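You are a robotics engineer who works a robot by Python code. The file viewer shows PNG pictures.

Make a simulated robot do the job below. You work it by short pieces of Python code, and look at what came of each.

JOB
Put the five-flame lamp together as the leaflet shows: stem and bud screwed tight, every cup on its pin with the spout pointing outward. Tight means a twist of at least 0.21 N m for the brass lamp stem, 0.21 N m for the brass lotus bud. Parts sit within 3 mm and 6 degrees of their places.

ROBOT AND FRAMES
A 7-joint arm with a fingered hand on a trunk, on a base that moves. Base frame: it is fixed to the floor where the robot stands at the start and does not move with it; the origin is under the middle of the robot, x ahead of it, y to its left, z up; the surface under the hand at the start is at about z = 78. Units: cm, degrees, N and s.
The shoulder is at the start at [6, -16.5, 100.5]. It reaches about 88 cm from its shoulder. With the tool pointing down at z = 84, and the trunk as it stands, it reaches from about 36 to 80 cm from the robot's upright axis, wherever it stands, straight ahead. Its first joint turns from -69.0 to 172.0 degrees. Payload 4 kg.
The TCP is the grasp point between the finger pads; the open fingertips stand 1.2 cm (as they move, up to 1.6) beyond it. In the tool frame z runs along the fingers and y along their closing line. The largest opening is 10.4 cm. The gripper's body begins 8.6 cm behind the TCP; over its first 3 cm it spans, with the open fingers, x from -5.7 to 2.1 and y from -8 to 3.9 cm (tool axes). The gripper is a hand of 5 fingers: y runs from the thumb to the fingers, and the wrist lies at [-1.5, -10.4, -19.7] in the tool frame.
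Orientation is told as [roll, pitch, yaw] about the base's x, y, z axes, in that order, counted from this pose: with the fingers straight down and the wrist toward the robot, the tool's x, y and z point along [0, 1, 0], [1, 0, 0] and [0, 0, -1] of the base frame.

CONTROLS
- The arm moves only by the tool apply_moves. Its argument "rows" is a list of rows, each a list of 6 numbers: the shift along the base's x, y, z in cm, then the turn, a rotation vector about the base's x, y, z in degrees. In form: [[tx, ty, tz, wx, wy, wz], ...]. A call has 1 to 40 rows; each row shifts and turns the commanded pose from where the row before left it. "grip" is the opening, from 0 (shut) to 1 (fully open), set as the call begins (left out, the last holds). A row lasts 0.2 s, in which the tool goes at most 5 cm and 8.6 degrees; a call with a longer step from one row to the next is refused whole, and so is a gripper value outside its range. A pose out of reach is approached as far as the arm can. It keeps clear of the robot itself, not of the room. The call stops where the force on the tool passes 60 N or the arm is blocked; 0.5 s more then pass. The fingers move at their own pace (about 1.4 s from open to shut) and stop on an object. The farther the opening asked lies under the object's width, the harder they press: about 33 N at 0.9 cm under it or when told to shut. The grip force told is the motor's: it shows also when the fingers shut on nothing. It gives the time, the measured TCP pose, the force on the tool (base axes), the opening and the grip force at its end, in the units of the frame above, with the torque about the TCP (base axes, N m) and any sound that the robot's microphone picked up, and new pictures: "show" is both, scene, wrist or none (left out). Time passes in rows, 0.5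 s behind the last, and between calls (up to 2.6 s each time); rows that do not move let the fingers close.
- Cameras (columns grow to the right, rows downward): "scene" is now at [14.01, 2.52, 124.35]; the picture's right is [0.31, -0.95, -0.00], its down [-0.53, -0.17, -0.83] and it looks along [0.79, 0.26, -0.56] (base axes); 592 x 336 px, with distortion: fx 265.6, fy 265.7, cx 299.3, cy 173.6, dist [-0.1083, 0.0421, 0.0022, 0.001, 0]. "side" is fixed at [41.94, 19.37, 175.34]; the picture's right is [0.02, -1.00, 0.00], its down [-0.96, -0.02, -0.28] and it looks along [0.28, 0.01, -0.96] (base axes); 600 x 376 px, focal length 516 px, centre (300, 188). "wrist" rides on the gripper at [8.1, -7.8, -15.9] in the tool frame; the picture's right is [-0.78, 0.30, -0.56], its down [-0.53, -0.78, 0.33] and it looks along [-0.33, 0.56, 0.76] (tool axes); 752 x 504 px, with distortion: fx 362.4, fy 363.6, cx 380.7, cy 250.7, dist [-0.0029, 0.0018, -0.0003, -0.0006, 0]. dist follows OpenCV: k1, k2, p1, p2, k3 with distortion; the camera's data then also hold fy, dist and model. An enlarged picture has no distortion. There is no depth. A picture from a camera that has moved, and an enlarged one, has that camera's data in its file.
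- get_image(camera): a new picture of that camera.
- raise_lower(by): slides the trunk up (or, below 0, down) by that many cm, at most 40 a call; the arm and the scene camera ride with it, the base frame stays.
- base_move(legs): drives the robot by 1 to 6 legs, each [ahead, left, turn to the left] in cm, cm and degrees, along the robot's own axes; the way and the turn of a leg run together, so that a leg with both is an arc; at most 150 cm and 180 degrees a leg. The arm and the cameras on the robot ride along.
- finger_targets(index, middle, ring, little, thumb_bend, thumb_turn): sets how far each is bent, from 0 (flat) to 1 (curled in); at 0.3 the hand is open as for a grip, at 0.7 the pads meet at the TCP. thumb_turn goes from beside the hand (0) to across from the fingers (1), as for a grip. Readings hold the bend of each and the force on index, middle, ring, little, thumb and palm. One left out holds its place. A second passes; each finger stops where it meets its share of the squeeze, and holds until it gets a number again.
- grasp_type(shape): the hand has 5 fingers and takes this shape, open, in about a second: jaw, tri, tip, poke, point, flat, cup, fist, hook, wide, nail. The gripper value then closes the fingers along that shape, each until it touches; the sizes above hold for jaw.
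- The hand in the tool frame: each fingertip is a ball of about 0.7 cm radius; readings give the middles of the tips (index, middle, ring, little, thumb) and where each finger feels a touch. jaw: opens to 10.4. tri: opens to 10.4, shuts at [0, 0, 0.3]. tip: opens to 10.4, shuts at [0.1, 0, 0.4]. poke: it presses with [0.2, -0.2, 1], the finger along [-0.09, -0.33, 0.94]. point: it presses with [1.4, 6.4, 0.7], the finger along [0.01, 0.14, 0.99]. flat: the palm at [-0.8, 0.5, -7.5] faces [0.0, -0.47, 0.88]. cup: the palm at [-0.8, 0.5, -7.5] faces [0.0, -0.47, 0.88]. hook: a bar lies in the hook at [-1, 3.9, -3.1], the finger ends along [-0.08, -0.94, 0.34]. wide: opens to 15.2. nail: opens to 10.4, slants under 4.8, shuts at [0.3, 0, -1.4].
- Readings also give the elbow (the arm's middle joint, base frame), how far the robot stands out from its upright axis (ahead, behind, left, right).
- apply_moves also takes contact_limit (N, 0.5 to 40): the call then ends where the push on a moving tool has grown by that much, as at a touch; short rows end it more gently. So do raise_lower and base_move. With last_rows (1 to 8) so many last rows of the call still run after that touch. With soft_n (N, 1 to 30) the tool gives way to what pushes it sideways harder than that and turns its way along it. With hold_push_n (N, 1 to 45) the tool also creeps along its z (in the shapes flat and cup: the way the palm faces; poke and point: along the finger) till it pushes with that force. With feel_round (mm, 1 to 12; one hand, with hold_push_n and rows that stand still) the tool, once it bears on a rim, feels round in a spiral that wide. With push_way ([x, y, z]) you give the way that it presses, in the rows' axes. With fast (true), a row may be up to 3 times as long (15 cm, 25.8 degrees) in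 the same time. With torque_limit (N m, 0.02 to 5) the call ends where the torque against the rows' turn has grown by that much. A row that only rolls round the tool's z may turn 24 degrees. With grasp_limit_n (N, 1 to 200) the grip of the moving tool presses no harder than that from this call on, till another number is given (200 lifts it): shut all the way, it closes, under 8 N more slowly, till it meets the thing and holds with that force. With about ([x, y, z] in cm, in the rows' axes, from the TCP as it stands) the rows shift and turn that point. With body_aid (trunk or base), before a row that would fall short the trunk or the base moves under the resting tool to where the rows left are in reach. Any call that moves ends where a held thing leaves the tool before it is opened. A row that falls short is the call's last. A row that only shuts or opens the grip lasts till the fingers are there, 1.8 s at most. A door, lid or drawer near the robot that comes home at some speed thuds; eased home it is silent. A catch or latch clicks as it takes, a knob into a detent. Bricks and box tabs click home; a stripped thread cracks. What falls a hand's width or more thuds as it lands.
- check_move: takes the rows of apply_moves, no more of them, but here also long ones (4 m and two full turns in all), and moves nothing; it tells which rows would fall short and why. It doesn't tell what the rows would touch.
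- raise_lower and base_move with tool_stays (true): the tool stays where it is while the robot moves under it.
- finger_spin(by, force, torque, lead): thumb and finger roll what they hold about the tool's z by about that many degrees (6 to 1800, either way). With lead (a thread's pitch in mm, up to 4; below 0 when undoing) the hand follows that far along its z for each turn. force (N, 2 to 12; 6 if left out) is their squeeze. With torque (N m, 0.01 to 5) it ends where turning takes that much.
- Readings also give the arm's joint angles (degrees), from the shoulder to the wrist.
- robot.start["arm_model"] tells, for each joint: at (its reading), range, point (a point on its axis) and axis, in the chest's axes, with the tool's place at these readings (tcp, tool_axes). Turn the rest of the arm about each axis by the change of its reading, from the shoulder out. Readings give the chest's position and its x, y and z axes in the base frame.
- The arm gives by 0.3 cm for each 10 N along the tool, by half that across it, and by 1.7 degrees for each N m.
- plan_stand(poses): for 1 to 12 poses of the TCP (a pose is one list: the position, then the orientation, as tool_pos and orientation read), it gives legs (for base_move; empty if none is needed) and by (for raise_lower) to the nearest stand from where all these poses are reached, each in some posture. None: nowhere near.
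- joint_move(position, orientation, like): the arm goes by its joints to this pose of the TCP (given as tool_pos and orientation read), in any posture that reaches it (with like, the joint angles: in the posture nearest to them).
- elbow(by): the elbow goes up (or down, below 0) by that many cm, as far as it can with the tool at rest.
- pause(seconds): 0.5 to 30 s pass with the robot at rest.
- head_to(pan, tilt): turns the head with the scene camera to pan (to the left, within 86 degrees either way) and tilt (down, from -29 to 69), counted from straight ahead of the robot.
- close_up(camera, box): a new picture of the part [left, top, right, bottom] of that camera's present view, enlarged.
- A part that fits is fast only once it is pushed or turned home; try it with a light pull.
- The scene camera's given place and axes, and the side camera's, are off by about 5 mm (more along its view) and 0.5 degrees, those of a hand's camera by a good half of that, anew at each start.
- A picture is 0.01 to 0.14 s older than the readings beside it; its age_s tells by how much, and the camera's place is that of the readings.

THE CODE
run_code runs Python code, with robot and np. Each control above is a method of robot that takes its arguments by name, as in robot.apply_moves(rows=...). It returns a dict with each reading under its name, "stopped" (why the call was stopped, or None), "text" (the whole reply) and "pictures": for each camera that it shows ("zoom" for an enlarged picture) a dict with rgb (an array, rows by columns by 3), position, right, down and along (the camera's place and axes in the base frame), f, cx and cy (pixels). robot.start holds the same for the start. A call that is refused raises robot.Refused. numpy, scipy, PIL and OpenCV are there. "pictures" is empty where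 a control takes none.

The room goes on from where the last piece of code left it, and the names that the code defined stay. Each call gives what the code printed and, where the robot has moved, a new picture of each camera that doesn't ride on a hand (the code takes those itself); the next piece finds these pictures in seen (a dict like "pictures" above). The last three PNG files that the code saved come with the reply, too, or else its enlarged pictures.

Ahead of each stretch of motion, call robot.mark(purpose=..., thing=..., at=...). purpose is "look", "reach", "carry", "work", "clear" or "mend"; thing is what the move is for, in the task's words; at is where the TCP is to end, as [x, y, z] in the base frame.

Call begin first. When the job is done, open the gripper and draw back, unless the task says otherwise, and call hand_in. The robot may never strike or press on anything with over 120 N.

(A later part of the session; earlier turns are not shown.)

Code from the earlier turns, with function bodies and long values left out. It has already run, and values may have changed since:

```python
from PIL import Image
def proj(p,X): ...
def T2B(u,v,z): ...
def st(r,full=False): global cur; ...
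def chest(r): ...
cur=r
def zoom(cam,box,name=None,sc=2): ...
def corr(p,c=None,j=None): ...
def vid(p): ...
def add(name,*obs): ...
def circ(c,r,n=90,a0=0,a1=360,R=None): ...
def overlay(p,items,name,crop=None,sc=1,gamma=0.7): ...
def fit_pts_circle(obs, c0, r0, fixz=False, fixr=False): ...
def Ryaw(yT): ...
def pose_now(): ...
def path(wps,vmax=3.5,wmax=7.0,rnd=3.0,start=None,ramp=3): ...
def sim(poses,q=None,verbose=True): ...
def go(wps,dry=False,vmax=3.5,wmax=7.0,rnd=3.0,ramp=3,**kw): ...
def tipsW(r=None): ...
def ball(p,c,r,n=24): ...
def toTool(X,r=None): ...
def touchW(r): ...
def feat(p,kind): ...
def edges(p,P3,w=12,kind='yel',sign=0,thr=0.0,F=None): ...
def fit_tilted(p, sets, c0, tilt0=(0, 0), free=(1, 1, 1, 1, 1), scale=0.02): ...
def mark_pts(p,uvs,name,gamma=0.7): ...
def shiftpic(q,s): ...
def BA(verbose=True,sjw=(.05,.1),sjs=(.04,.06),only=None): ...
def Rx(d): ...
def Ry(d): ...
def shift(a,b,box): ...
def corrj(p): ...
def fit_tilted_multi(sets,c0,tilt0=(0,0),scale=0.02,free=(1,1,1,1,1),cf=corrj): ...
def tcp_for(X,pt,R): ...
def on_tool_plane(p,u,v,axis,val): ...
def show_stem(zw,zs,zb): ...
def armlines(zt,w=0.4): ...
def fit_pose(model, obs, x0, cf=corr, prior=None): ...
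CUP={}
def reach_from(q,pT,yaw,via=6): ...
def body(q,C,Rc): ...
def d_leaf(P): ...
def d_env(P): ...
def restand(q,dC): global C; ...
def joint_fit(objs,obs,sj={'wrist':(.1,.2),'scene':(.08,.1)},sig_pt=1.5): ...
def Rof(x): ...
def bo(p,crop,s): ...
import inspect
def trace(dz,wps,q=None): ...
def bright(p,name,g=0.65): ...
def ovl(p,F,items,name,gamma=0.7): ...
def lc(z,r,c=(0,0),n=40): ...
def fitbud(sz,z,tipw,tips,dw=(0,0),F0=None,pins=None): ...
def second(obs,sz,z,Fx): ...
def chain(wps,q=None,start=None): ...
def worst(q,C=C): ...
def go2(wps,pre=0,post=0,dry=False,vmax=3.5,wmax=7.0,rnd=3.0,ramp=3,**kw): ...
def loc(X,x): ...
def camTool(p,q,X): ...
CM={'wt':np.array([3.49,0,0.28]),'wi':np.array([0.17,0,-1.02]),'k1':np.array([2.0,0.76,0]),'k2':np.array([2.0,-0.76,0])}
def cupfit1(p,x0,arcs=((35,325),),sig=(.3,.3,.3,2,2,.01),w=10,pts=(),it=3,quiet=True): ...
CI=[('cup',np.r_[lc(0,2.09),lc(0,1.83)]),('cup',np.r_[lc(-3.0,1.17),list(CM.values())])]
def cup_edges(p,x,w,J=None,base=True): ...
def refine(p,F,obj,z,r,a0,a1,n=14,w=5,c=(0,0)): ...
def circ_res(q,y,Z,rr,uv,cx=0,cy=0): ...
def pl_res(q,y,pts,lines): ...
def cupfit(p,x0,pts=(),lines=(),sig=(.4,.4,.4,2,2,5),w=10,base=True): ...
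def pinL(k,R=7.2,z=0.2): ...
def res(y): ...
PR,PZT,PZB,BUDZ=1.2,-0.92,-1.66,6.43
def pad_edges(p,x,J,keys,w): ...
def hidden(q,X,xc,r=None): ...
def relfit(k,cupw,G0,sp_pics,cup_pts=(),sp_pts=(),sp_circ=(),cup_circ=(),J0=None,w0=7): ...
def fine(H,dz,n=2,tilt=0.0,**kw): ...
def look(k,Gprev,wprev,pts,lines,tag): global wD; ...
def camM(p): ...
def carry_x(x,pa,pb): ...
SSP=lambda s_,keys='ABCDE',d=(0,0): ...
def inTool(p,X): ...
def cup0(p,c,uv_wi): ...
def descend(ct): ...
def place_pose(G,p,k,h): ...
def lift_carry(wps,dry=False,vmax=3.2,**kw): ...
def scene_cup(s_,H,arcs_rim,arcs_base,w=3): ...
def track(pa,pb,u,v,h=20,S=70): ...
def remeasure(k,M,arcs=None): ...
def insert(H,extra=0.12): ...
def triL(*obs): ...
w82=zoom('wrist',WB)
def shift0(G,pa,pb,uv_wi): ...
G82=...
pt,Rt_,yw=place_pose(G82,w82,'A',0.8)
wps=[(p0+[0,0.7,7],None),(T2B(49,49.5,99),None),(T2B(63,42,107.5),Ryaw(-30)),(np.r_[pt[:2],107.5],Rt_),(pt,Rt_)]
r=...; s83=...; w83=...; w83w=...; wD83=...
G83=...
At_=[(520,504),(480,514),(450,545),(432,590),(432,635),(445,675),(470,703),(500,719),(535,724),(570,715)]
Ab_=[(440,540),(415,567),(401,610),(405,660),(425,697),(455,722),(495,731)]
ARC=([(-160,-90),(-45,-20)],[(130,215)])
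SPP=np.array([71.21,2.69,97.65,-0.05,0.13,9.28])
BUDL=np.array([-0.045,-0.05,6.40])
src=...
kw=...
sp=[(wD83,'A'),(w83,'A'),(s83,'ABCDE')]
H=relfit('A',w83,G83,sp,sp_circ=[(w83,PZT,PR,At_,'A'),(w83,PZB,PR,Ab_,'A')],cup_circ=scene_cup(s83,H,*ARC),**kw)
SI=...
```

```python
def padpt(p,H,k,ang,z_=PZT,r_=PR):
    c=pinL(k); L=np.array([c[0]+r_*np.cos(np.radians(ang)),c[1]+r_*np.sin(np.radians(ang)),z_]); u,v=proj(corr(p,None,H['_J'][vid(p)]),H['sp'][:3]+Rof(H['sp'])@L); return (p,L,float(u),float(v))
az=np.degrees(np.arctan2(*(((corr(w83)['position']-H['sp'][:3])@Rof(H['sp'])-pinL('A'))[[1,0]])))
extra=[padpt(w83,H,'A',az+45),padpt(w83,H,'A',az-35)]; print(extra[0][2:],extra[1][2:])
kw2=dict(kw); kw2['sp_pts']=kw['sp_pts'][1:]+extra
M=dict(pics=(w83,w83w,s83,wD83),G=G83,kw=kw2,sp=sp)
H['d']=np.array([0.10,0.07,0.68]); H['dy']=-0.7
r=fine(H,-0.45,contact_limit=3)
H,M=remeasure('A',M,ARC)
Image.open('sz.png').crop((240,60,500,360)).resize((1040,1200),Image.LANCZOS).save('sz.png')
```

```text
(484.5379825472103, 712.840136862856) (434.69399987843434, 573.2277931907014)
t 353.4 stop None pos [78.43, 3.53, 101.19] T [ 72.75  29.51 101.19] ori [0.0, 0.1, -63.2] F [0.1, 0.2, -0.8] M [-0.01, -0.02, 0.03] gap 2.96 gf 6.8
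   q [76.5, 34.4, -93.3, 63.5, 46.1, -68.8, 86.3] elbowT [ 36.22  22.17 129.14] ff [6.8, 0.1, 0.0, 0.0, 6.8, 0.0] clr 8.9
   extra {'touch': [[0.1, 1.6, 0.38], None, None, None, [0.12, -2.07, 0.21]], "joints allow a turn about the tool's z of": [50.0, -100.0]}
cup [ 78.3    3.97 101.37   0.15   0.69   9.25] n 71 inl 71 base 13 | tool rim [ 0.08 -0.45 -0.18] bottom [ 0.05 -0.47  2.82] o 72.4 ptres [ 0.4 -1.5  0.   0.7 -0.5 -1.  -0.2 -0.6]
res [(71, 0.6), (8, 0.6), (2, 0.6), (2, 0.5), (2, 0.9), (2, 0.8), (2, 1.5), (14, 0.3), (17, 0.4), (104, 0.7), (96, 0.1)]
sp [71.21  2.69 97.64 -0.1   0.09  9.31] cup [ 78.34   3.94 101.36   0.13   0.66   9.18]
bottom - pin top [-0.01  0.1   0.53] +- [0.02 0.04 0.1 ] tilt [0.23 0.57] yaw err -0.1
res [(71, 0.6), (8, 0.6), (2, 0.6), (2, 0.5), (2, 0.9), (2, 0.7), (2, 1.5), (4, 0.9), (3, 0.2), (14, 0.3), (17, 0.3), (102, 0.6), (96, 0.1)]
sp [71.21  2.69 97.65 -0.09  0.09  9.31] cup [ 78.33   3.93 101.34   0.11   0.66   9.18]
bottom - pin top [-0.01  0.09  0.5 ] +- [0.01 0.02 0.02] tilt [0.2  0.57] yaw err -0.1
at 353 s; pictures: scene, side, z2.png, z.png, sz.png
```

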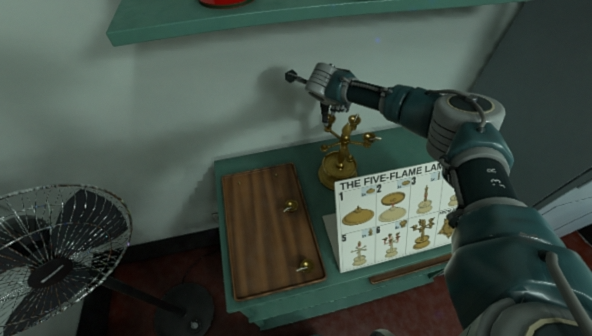

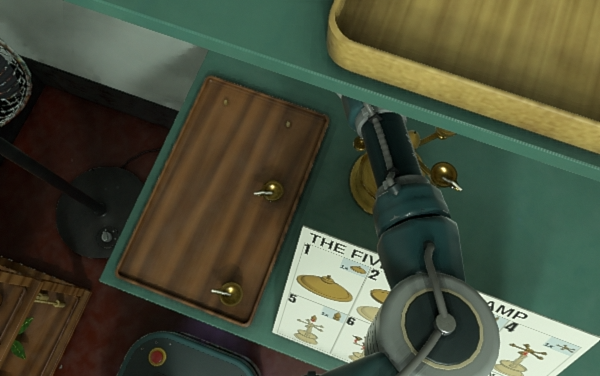

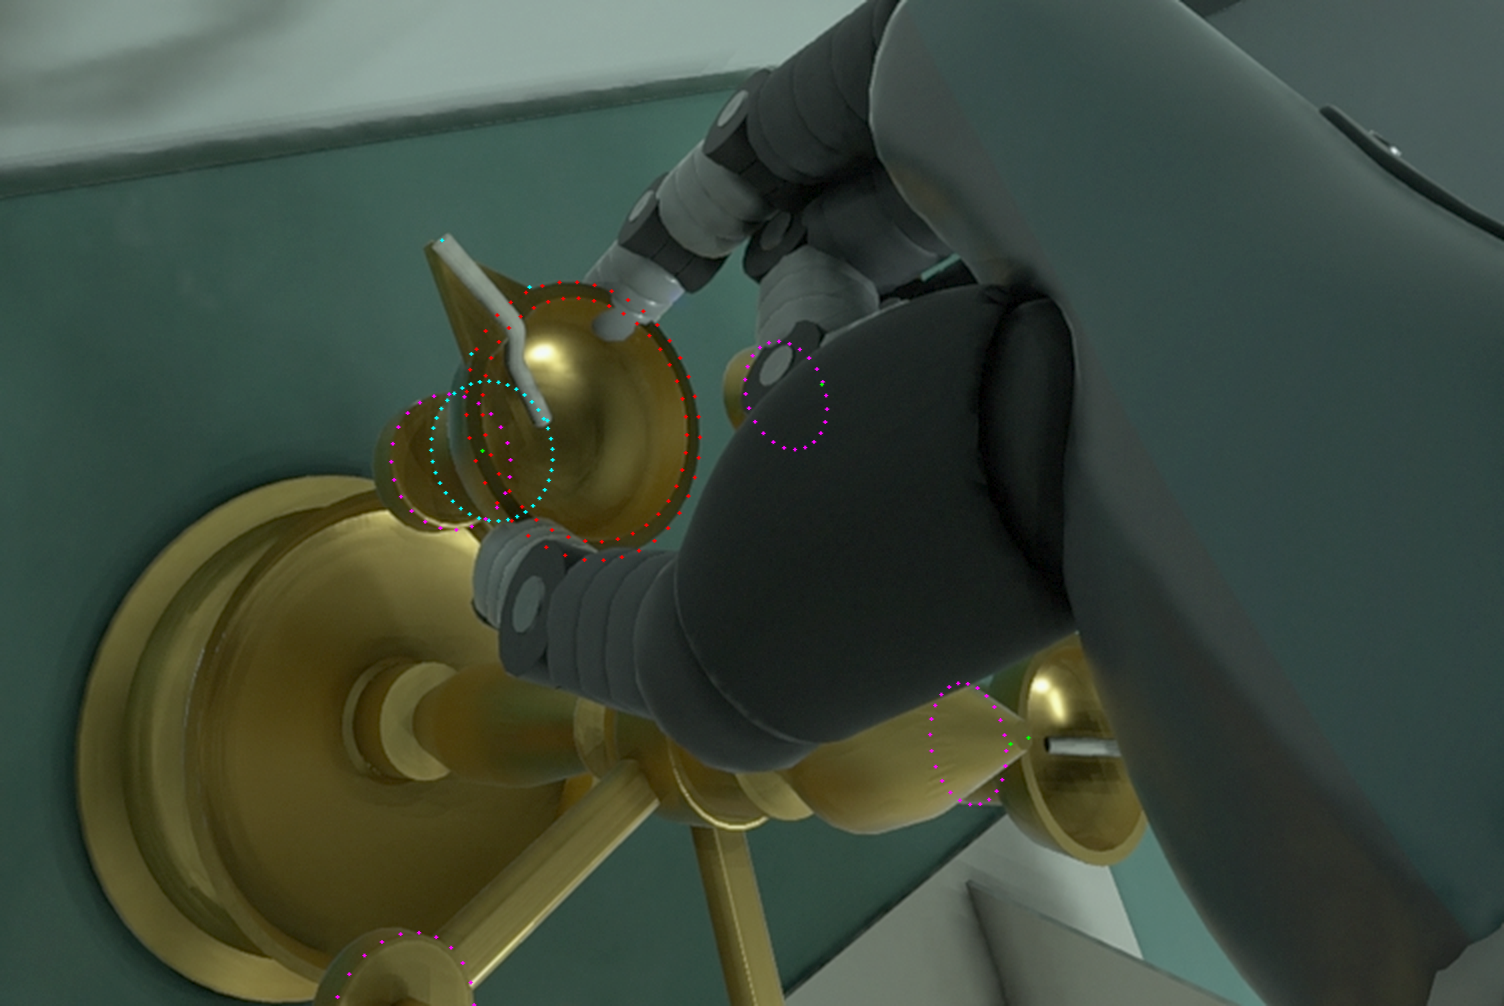

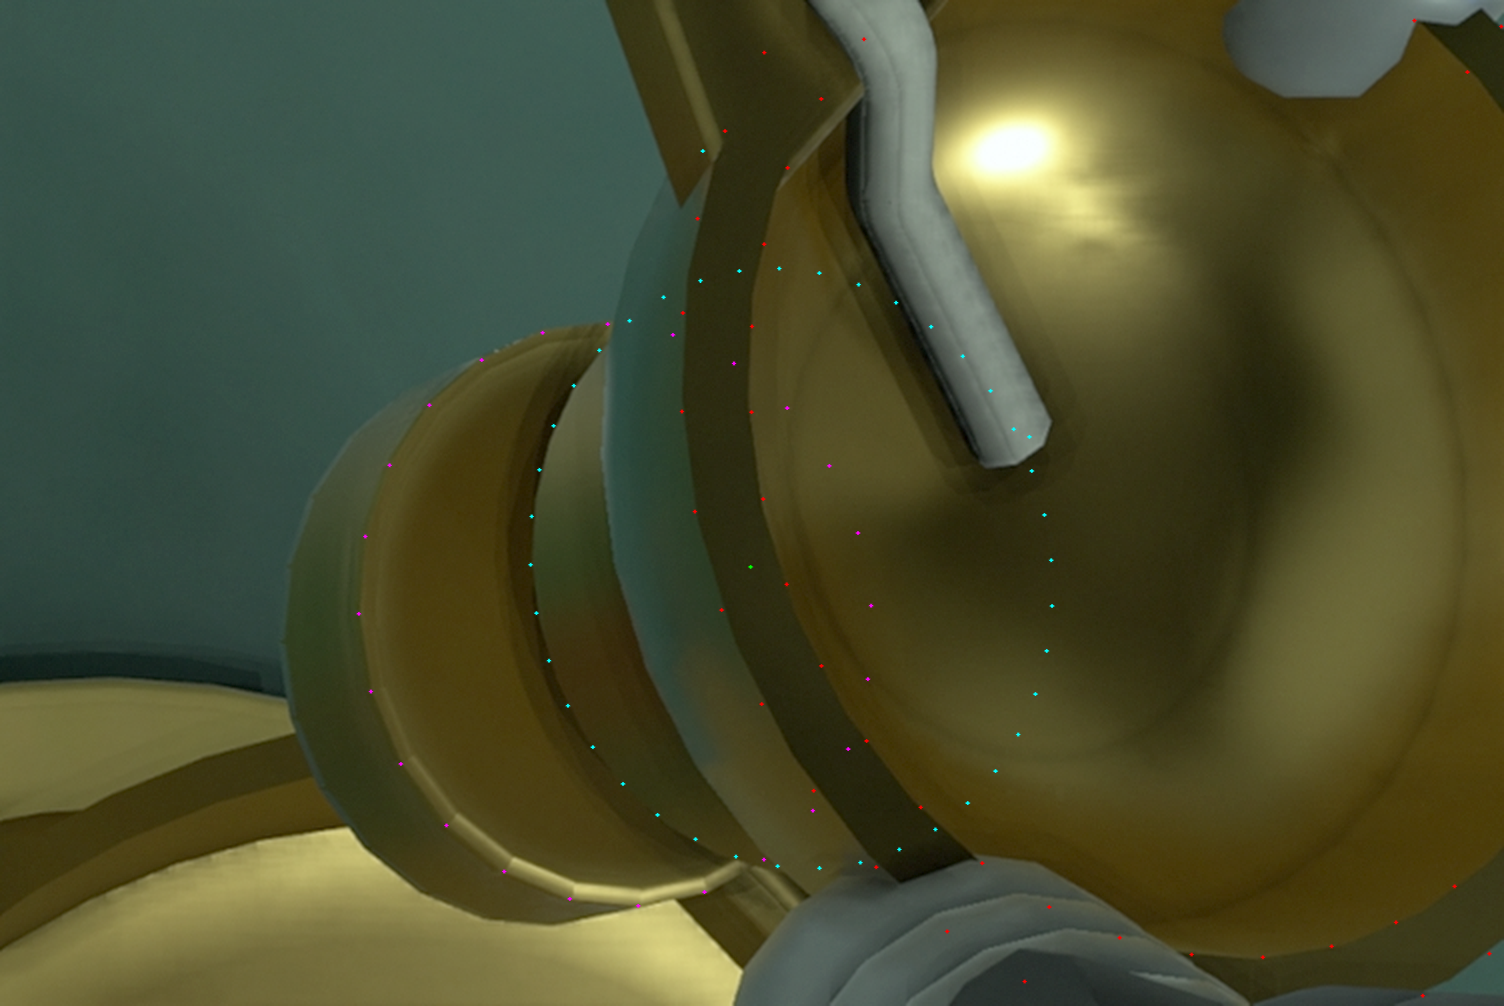

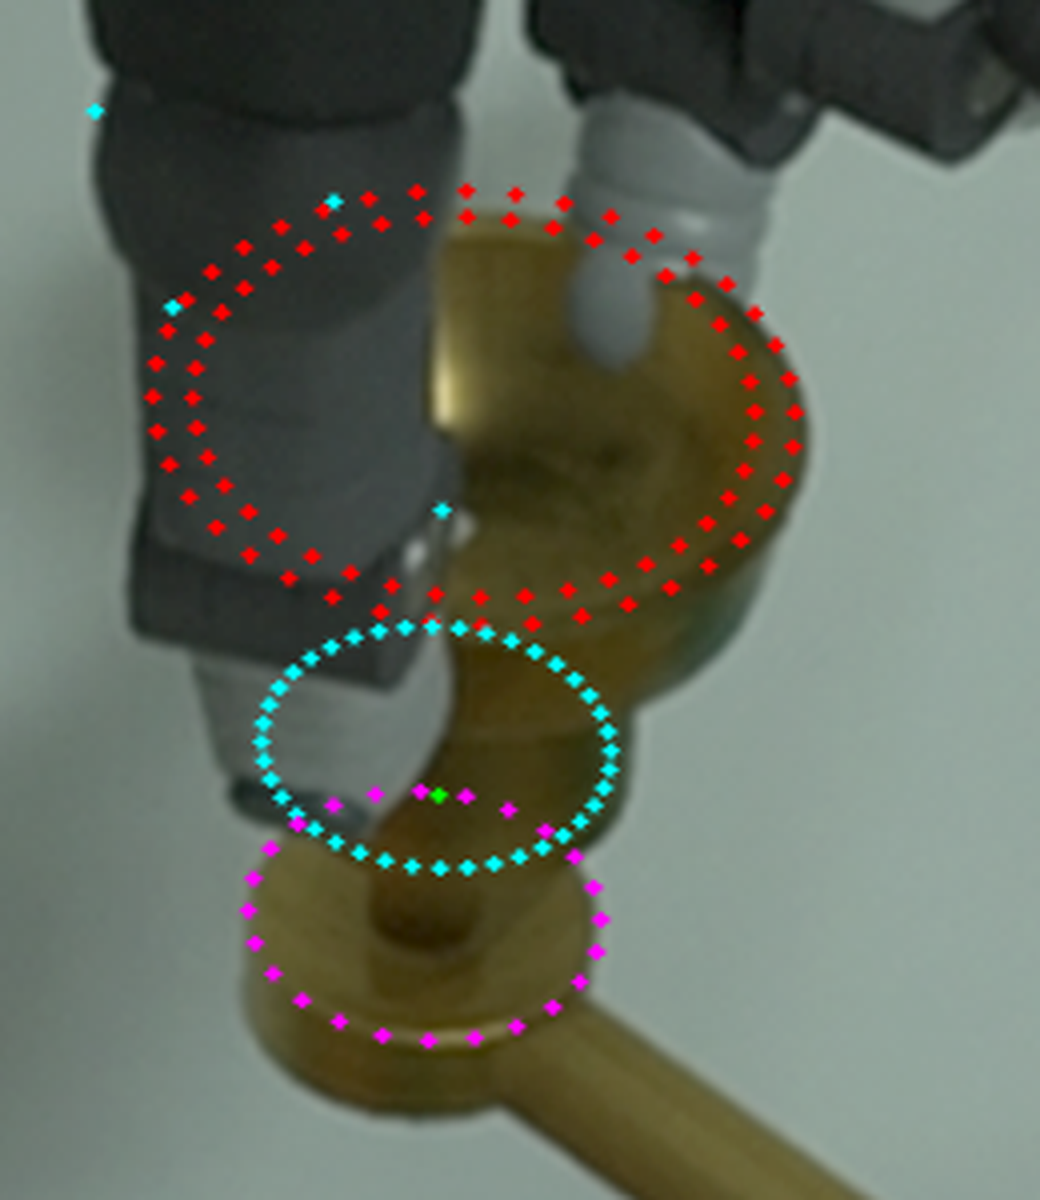

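```python
w84,w84w,s84,wD84=M['pics']
man=[(s84,0,2.09,[(360,113),(380,114.5),(425,138),(437.5,153.8),(442,170)]),(s84,-3,1.17,[(397.7,257.5),(391,270),(383.7,274.5)])]
kw3=dict(M['kw']); kw3['cup_pts']=[(s84,CM['wi'],354.5,192.5)]
H=relfit('A',w84,M['G'],M['sp'],cup_circ=man,**kw3)
H=relfit('A',w84,M['G'],M['sp'],cup_circ=scene_cup(s84,H,*ARC),**kw3)
ovl(s84,H,CI+SI,'sz.png'); ovl(wD84,H,CI+SI,'z.png')
Image.open('sz.png').crop((240,60,500,360)).resize((1040,1200),Image.LANCZOS).save('sz.png')
```

```text
res [(71, 0.6), (8, 0.5), (2, 1.6), (2, 0.6), (2, 0.5), (2, 1.0), (2, 0.5), (2, 1.7), (5, 0.6), (3, 2.2), (16, 0.5), (18, 0.5), (104, 0.7), (96, 0.1)]
sp [71.21  2.69 97.65 -0.11  0.08  9.31] cup [ 78.29   3.82 101.12   0.2    0.6    9.15]
bottom - pin top [-0.06 -0.02  0.27] +- [0.01 0.02 0.03] tilt [0.31 0.53] yaw err -0.2
res [(71, 0.6), (8, 0.6), (2, 1.6), (2, 0.7), (2, 0.5), (2, 1.0), (2, 0.5), (2, 1.8), (8, 0.3), (7, 1.4), (15, 0.4), (18, 0.4), (105, 0.7), (96, 0.1)]
sp [71.21  2.69 97.65 -0.11  0.07  9.31] cup [ 78.3    3.83 101.13   0.22   0.74   9.12]
bottom - pin top [-0.06 -0.02  0.28] +- [0.01 0.01 0.02] tilt [0.33 0.67] yaw err -0.2
at 353 s; pictures: z.png, sz.png
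```

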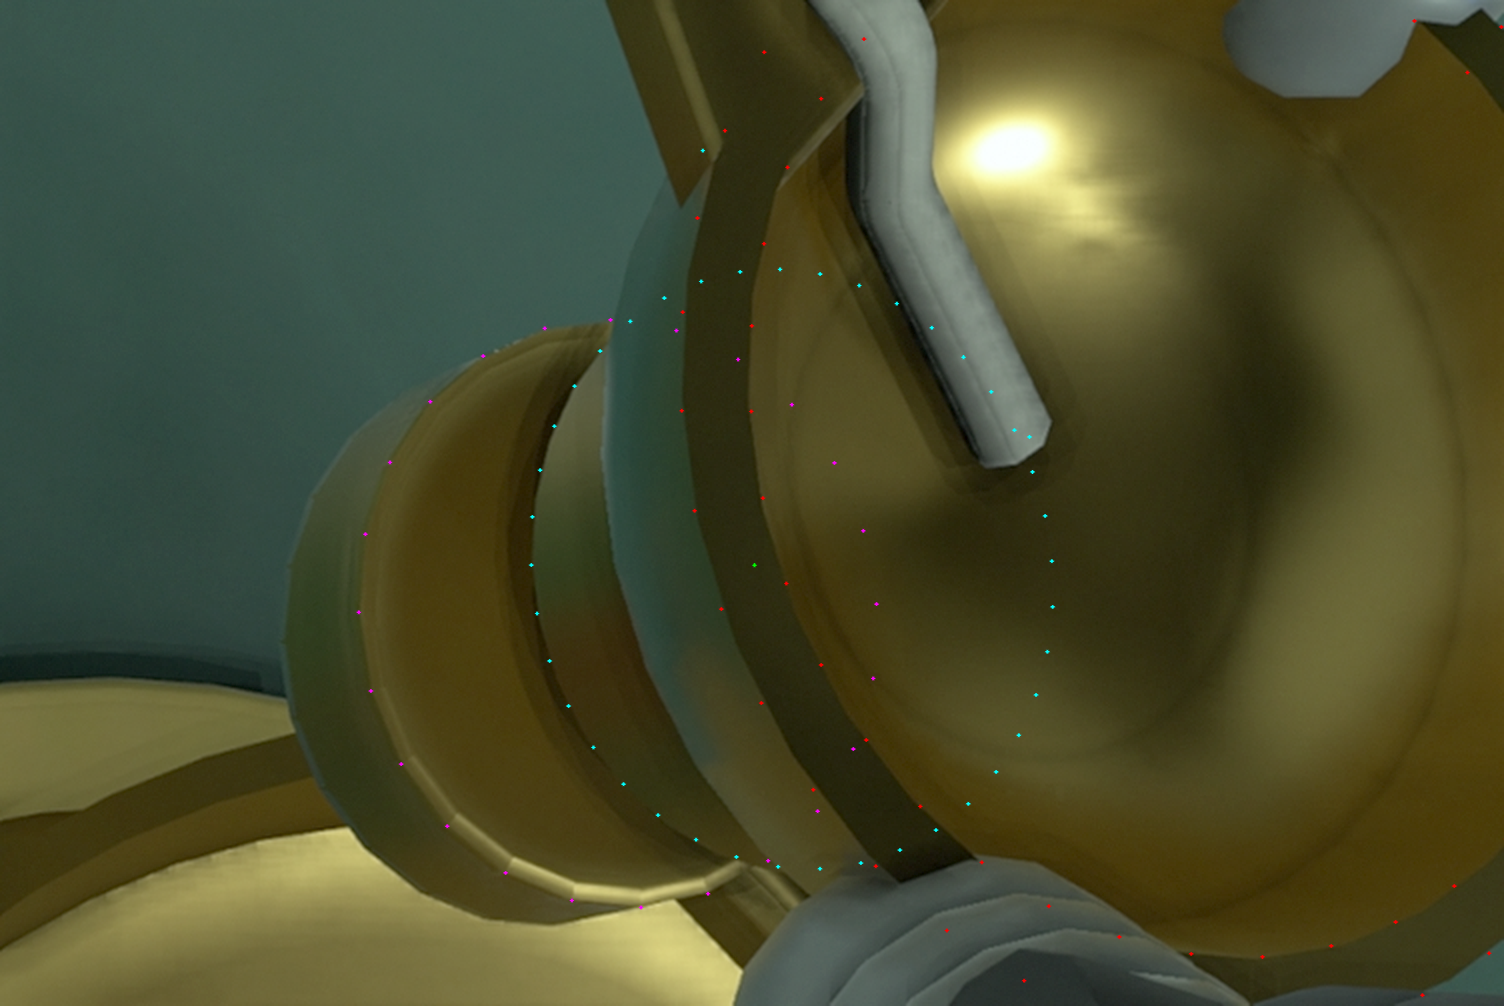

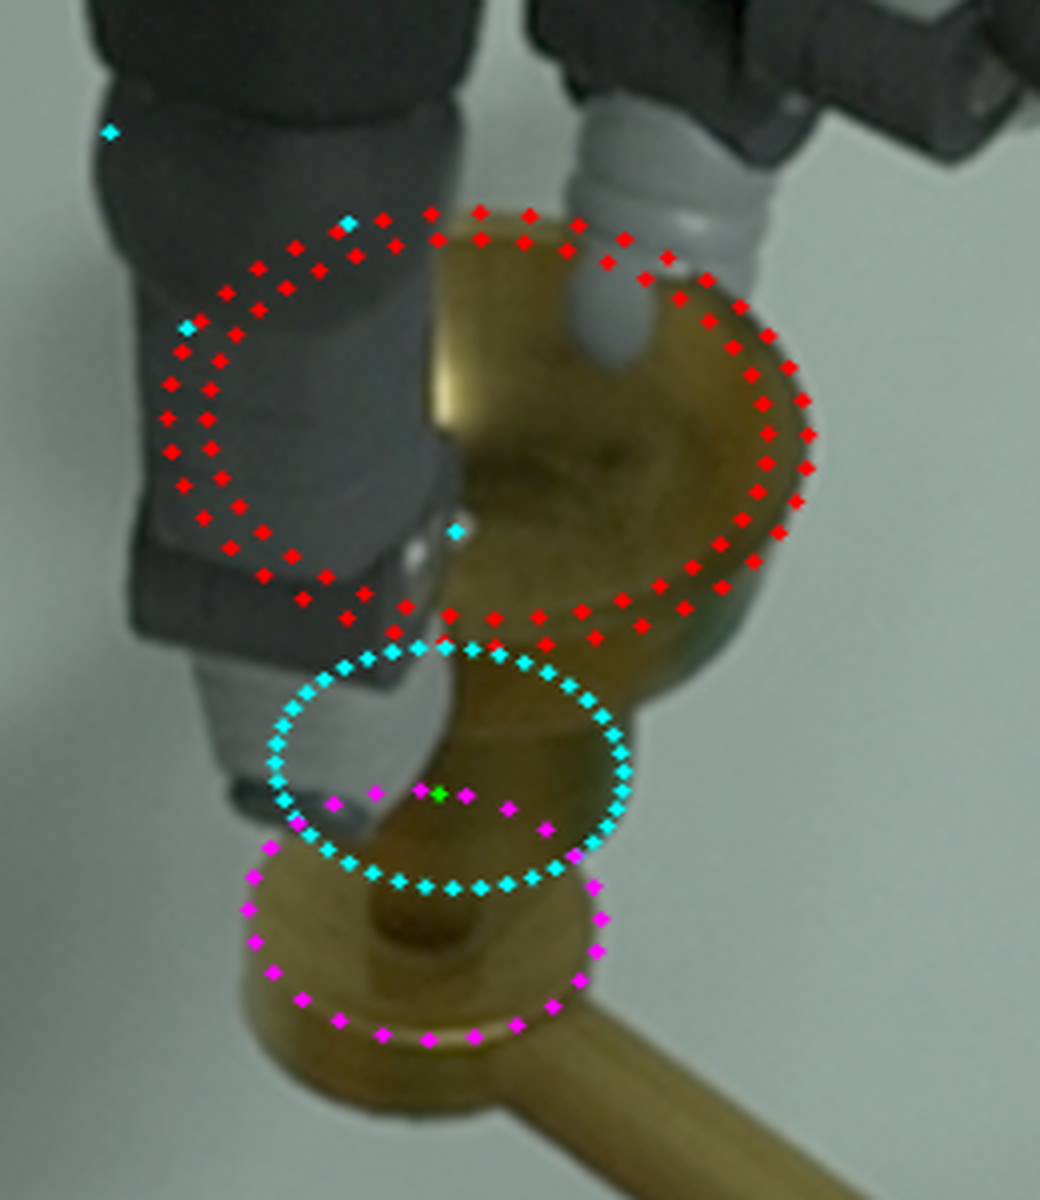

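```python
r=insert(H)
w85,w85w,s85,wD85=look('A',0,0,0,0,0)
bright(w85,'z.png'); bright(s85,'sz.png',.75)
```

```text
t 355.6 stop None pos [78.42, 3.67, 99.73] T [72.7  29.64 99.73] ori [0.0, 0.0, -63.2] F [-1.1, 0.8, 1.1] M [0.01, -0.03, -0.02] gap 2.96 gf 6.8
   q [75.0, 33.4, -93.2, 61.8, 45.3, -67.4, 86.7] elbowT [ 36.15  22.84 128.59] ff [6.8, 0.1, 0.0, 0.1, 6.6, 0.0] clr 8.8
   extra {'touch': [[0.06, 1.57, 0.38], None, None, None, [-0.01, -2.13, 0.21]], "joints allow a turn about the tool's z of": [40.0, -100.0]}
at 356 s; pictures: scene, side, z.png, sz.png
```

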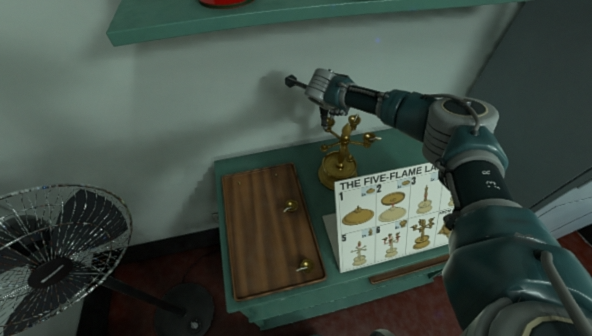

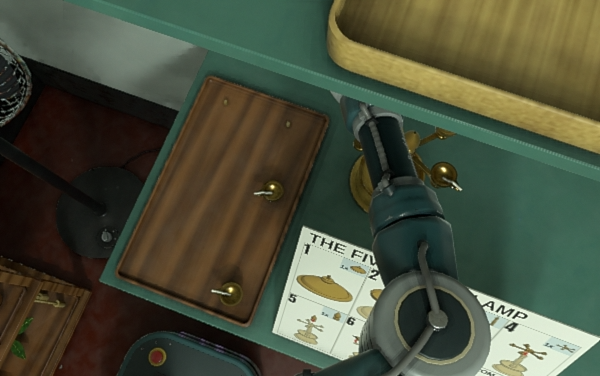

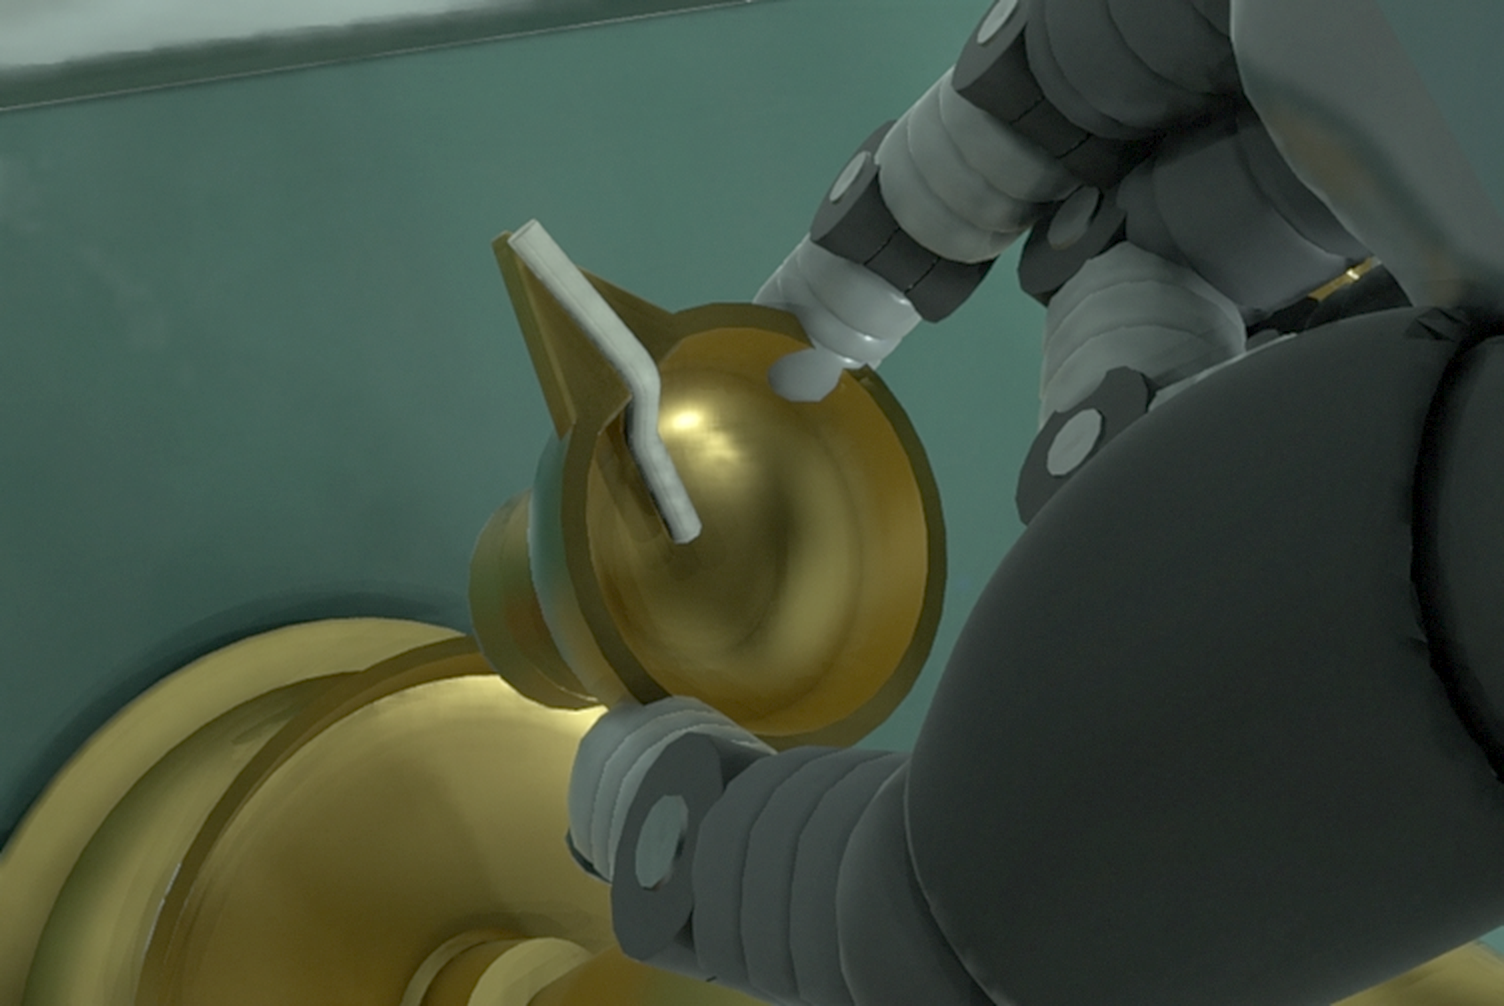

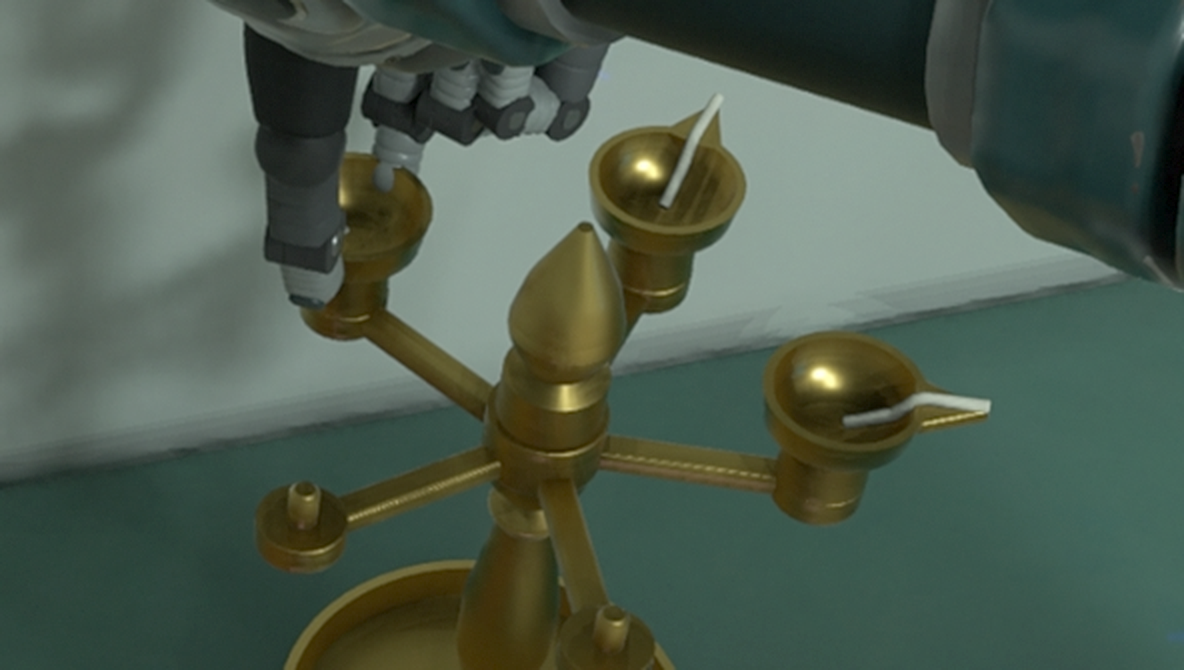

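```python
robot.mark(purpose="clear",thing="cup",at=[78.4,3.7,107.5])
r=st(robot.apply_moves(rows=[[0.]*6]*2,grip=0.53))
w86,w86w,s86,wD86=look('A',0,0,0,0,0)
bright(w86,'z.png'); bright(s86,'sz.png',.75)
p0,R0_=pose_now(); pc=CUP['c4'][0]; yw=-12
wps=[(p0+[0,0,7.5],None),(T2B(63,43,105),Ryaw(-28)),(T2B(56.5,47.5,95),Ryaw(yw)),(np.r_[pc[:2],89],Ryaw(yw)),(np.r_[pc[:2],85],Ryaw(yw))]
go2(wps,dry=True,rnd=3)
rows,poses=path(wps+[(np.r_[pc[:2],81.6],None)]); q=sim(poses); print(worst(q,chest(cur)[0]))
```

```text
t 357.5 stop None pos [78.45, 3.6, 99.53] T [72.75 29.58 99.53] ori [0.0, 0.1, -63.2] F [-0.1, 0.2, 0.3] M [0.01, 0.01, -0.02] gap 5.51 gf 0.1
   q [75.0, 33.5, -93.2, 61.9, 45.3, -67.4, 86.7] elbowT [ 36.15  22.84 128.59] ff [0.0, 0.0, 0.0, 0.1, 0.0, 0.0] clr 8.8
   extra {'mean force': [0.09, -0.12, 0.31], "joints allow a turn about the tool's z of": [40.0, -100.0]}
16 rows; every row is in reach
sim ok True clr [ 8.6  8.6  8.8  8.7  9.3  9.9 10.5 11.4 11.2  9.4  8.2  7.1  6.1  5.3  4.1  3.6] q [  60.   34. -105.   89.   19.  -60.  101.] elbow [ 33.    22.25 121.38]
[[72.7, 29.6, 100.7], [72.7, 29.6, 102.9], [72.5, 30.0, 105.7], [71.2, 31.7, 106.7], [69.3, 34.4, 106.3], [67.3, 37.1, 105.9], [65.3, 39.8, 105.5], [63.4, 42.2, 104.7], [61.6, 44.0, 102.8], [59.9, 45.2, 100.2], [58.2, 46.3, 97.6], [56.8, 47.0, 94.8], [56.2, 46.6, 91.6], [56.0, 46.1, 88.4], [56.0, 46.0, 86.1], [56.0, 46.0, 85.0]]
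sim ok True clr [ 8.6  8.6  8.8  8.7  9.3  9.9 10.5 11.4 11.2  9.4  8.2  7.1  6.1  5.3  3.6  3.   2.7] q [  57.   31. -106.   83.   17.  -57.  102.] elbow [ 32.77  23.59 119.61]
(np.float64(2.8), 18)
at 358 s; pictures: scene, side, z.png, sz.png
```

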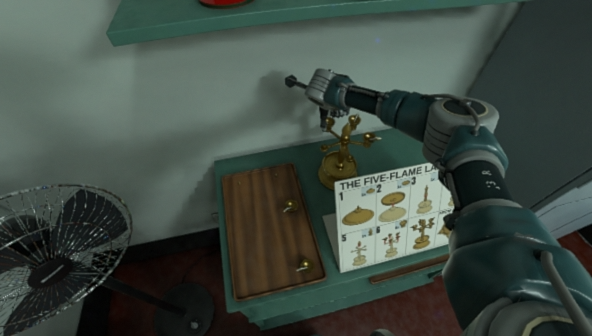

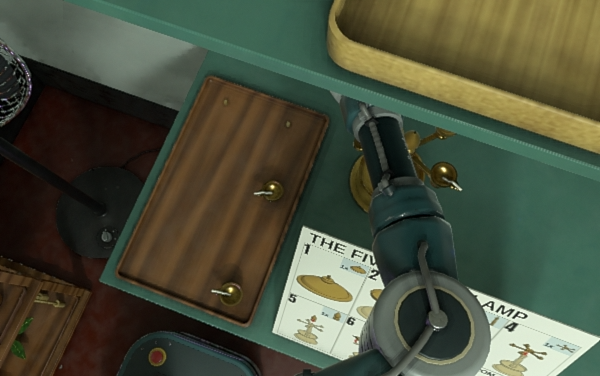

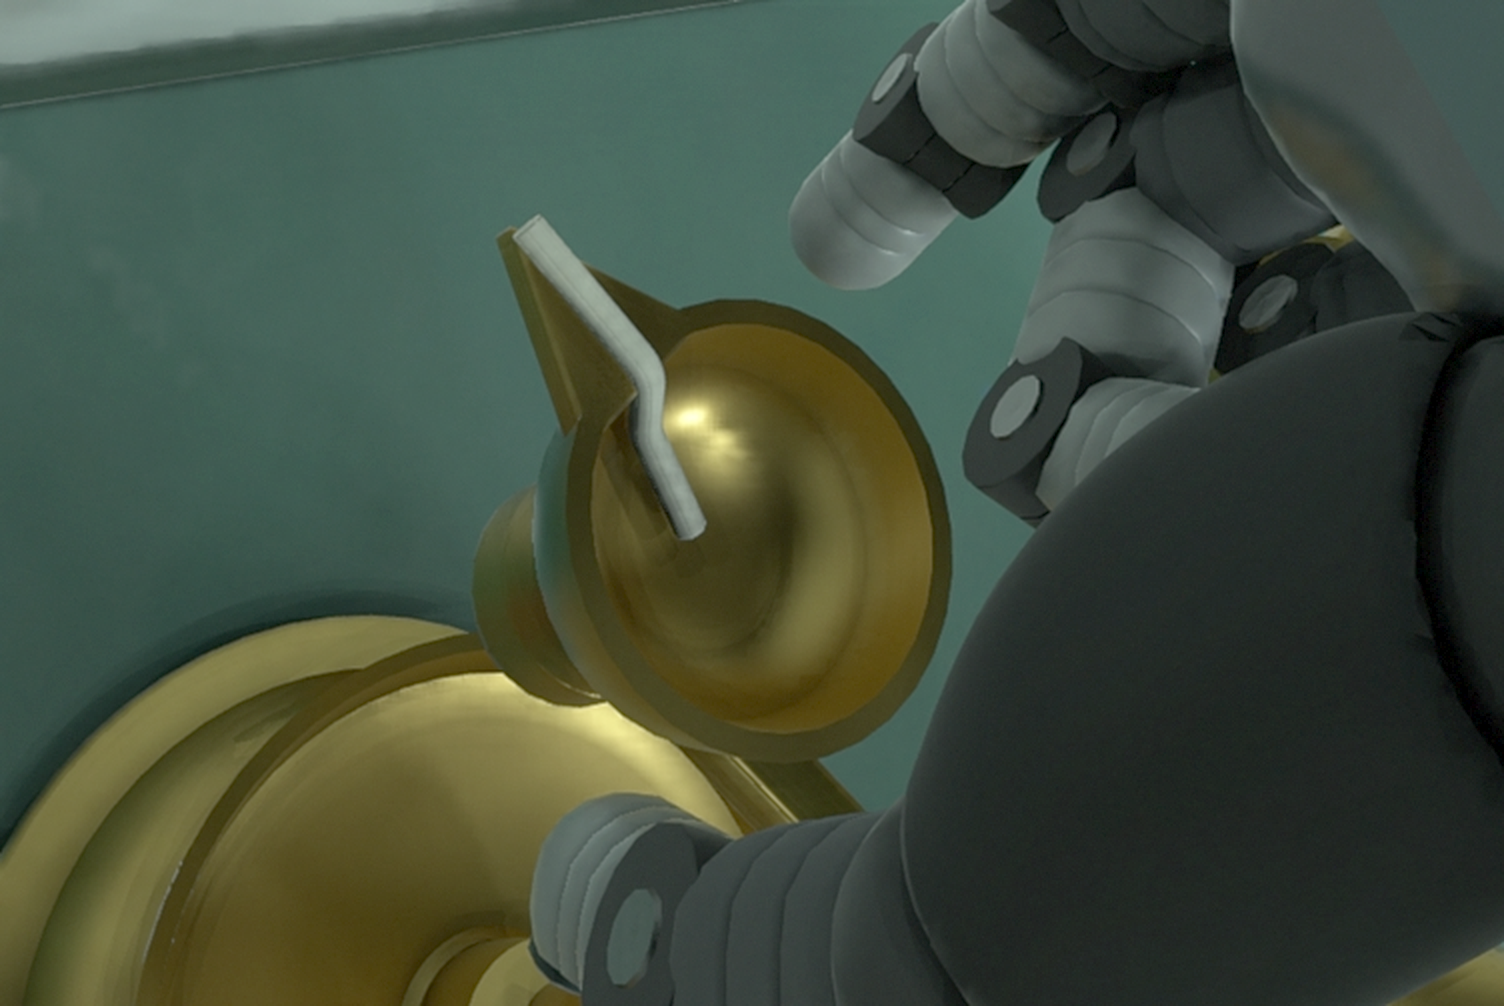

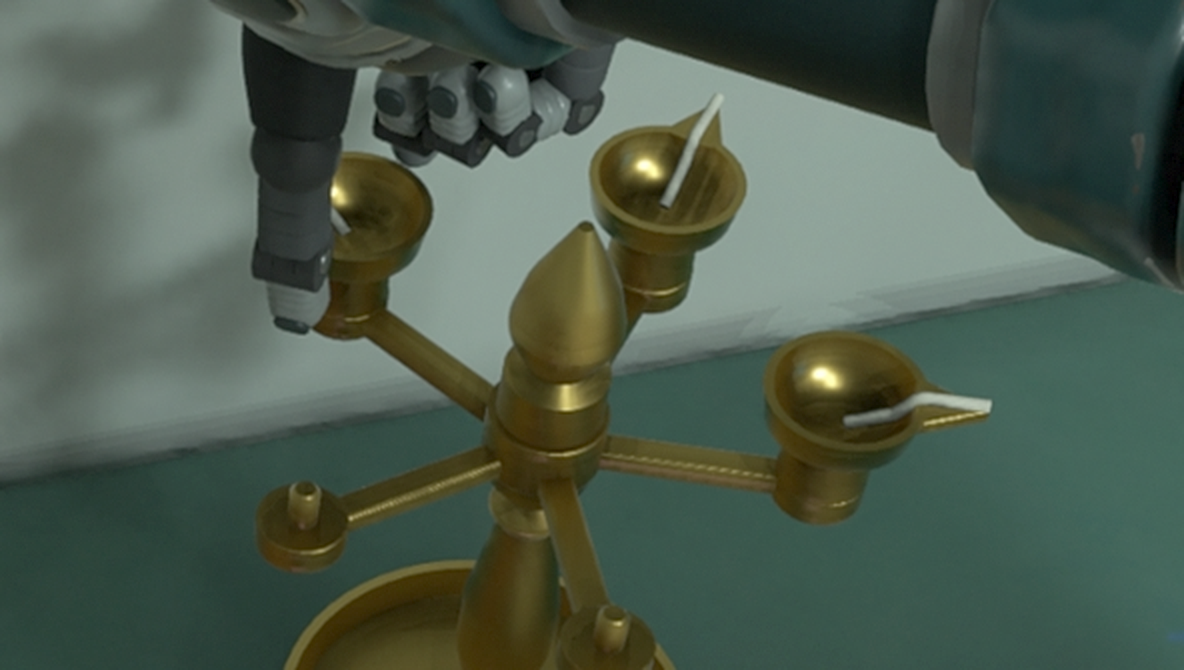

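```python
G86=cupfit(w86,shift0(M['G'],w84,w86,(692,532)),pts=[(CM['wi'],692,532),(CM['wt'],528,223),(CM['k1'],580,420),(CM['k2'],679,309)],w=7)
print('spout error',G86['cup'][5]-SPP[5]); assert abs(G86['cup'][5]-SPP[5])<3
robot.mark(purpose="reach",thing="cup",at=[float(pc[0]),float(pc[1]),81.65])
r=go2(wps,rnd=3)
w90=zoom('wrist',[250,220,490,440]); bright(w90,'z.png')
sd90=zoom('side',[220,170,370,300]); bright(sd90,'sd.png',.85)
s90=zoom('scene',[270,150,400,240]); bright(s90,'sz.png',.8)
```

```text
cup [78.38  3.91 99.85  0.44 -0.15  8.64] n 70 inl 70 base 13 | tool rim [ 0.08 -0.31 -0.32] bottom [ 0.1  -0.32  2.68] o 71.8 ptres [ 0.4 -1.7  0.2  0.4 -0.1 -0.9 -1.1 -0.3]
spout error -0.640243079749748
16 rows; every row is in reach
sim ok True clr [ 8.6  8.6  8.8  8.7  9.3  9.9 10.5 11.4 11.2  9.4  8.2  7.1  6.1  5.3  4.1  3.6] q [  60.   34. -105.   89.   19.  -60.  101.] elbow [ 33.    22.25 121.38]
t 361.1 stop None pos [68.06, 24.55, 85.15] T [55.96 45.86 85.15] ori [-0.2, 0.2, -31.3] F [0.0, 0.1, -0.9] M [0.02, 0.01, -0.03] gap 5.48 gf 0.1
   q [61.6, 33.9, -106.0, 90.7, 19.9, -61.0, 101.2] elbowT [ 33.47  22.5  121.71] ff [0.0, 0.1, 0.1, 0.0, 0.0, 0.0] clr 3.9
   extra {"joints allow a turn about the tool's z of": [140.0, -160.0]}
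at 361 s; pictures: scene, side, z.png, sd.png, sz.png
```

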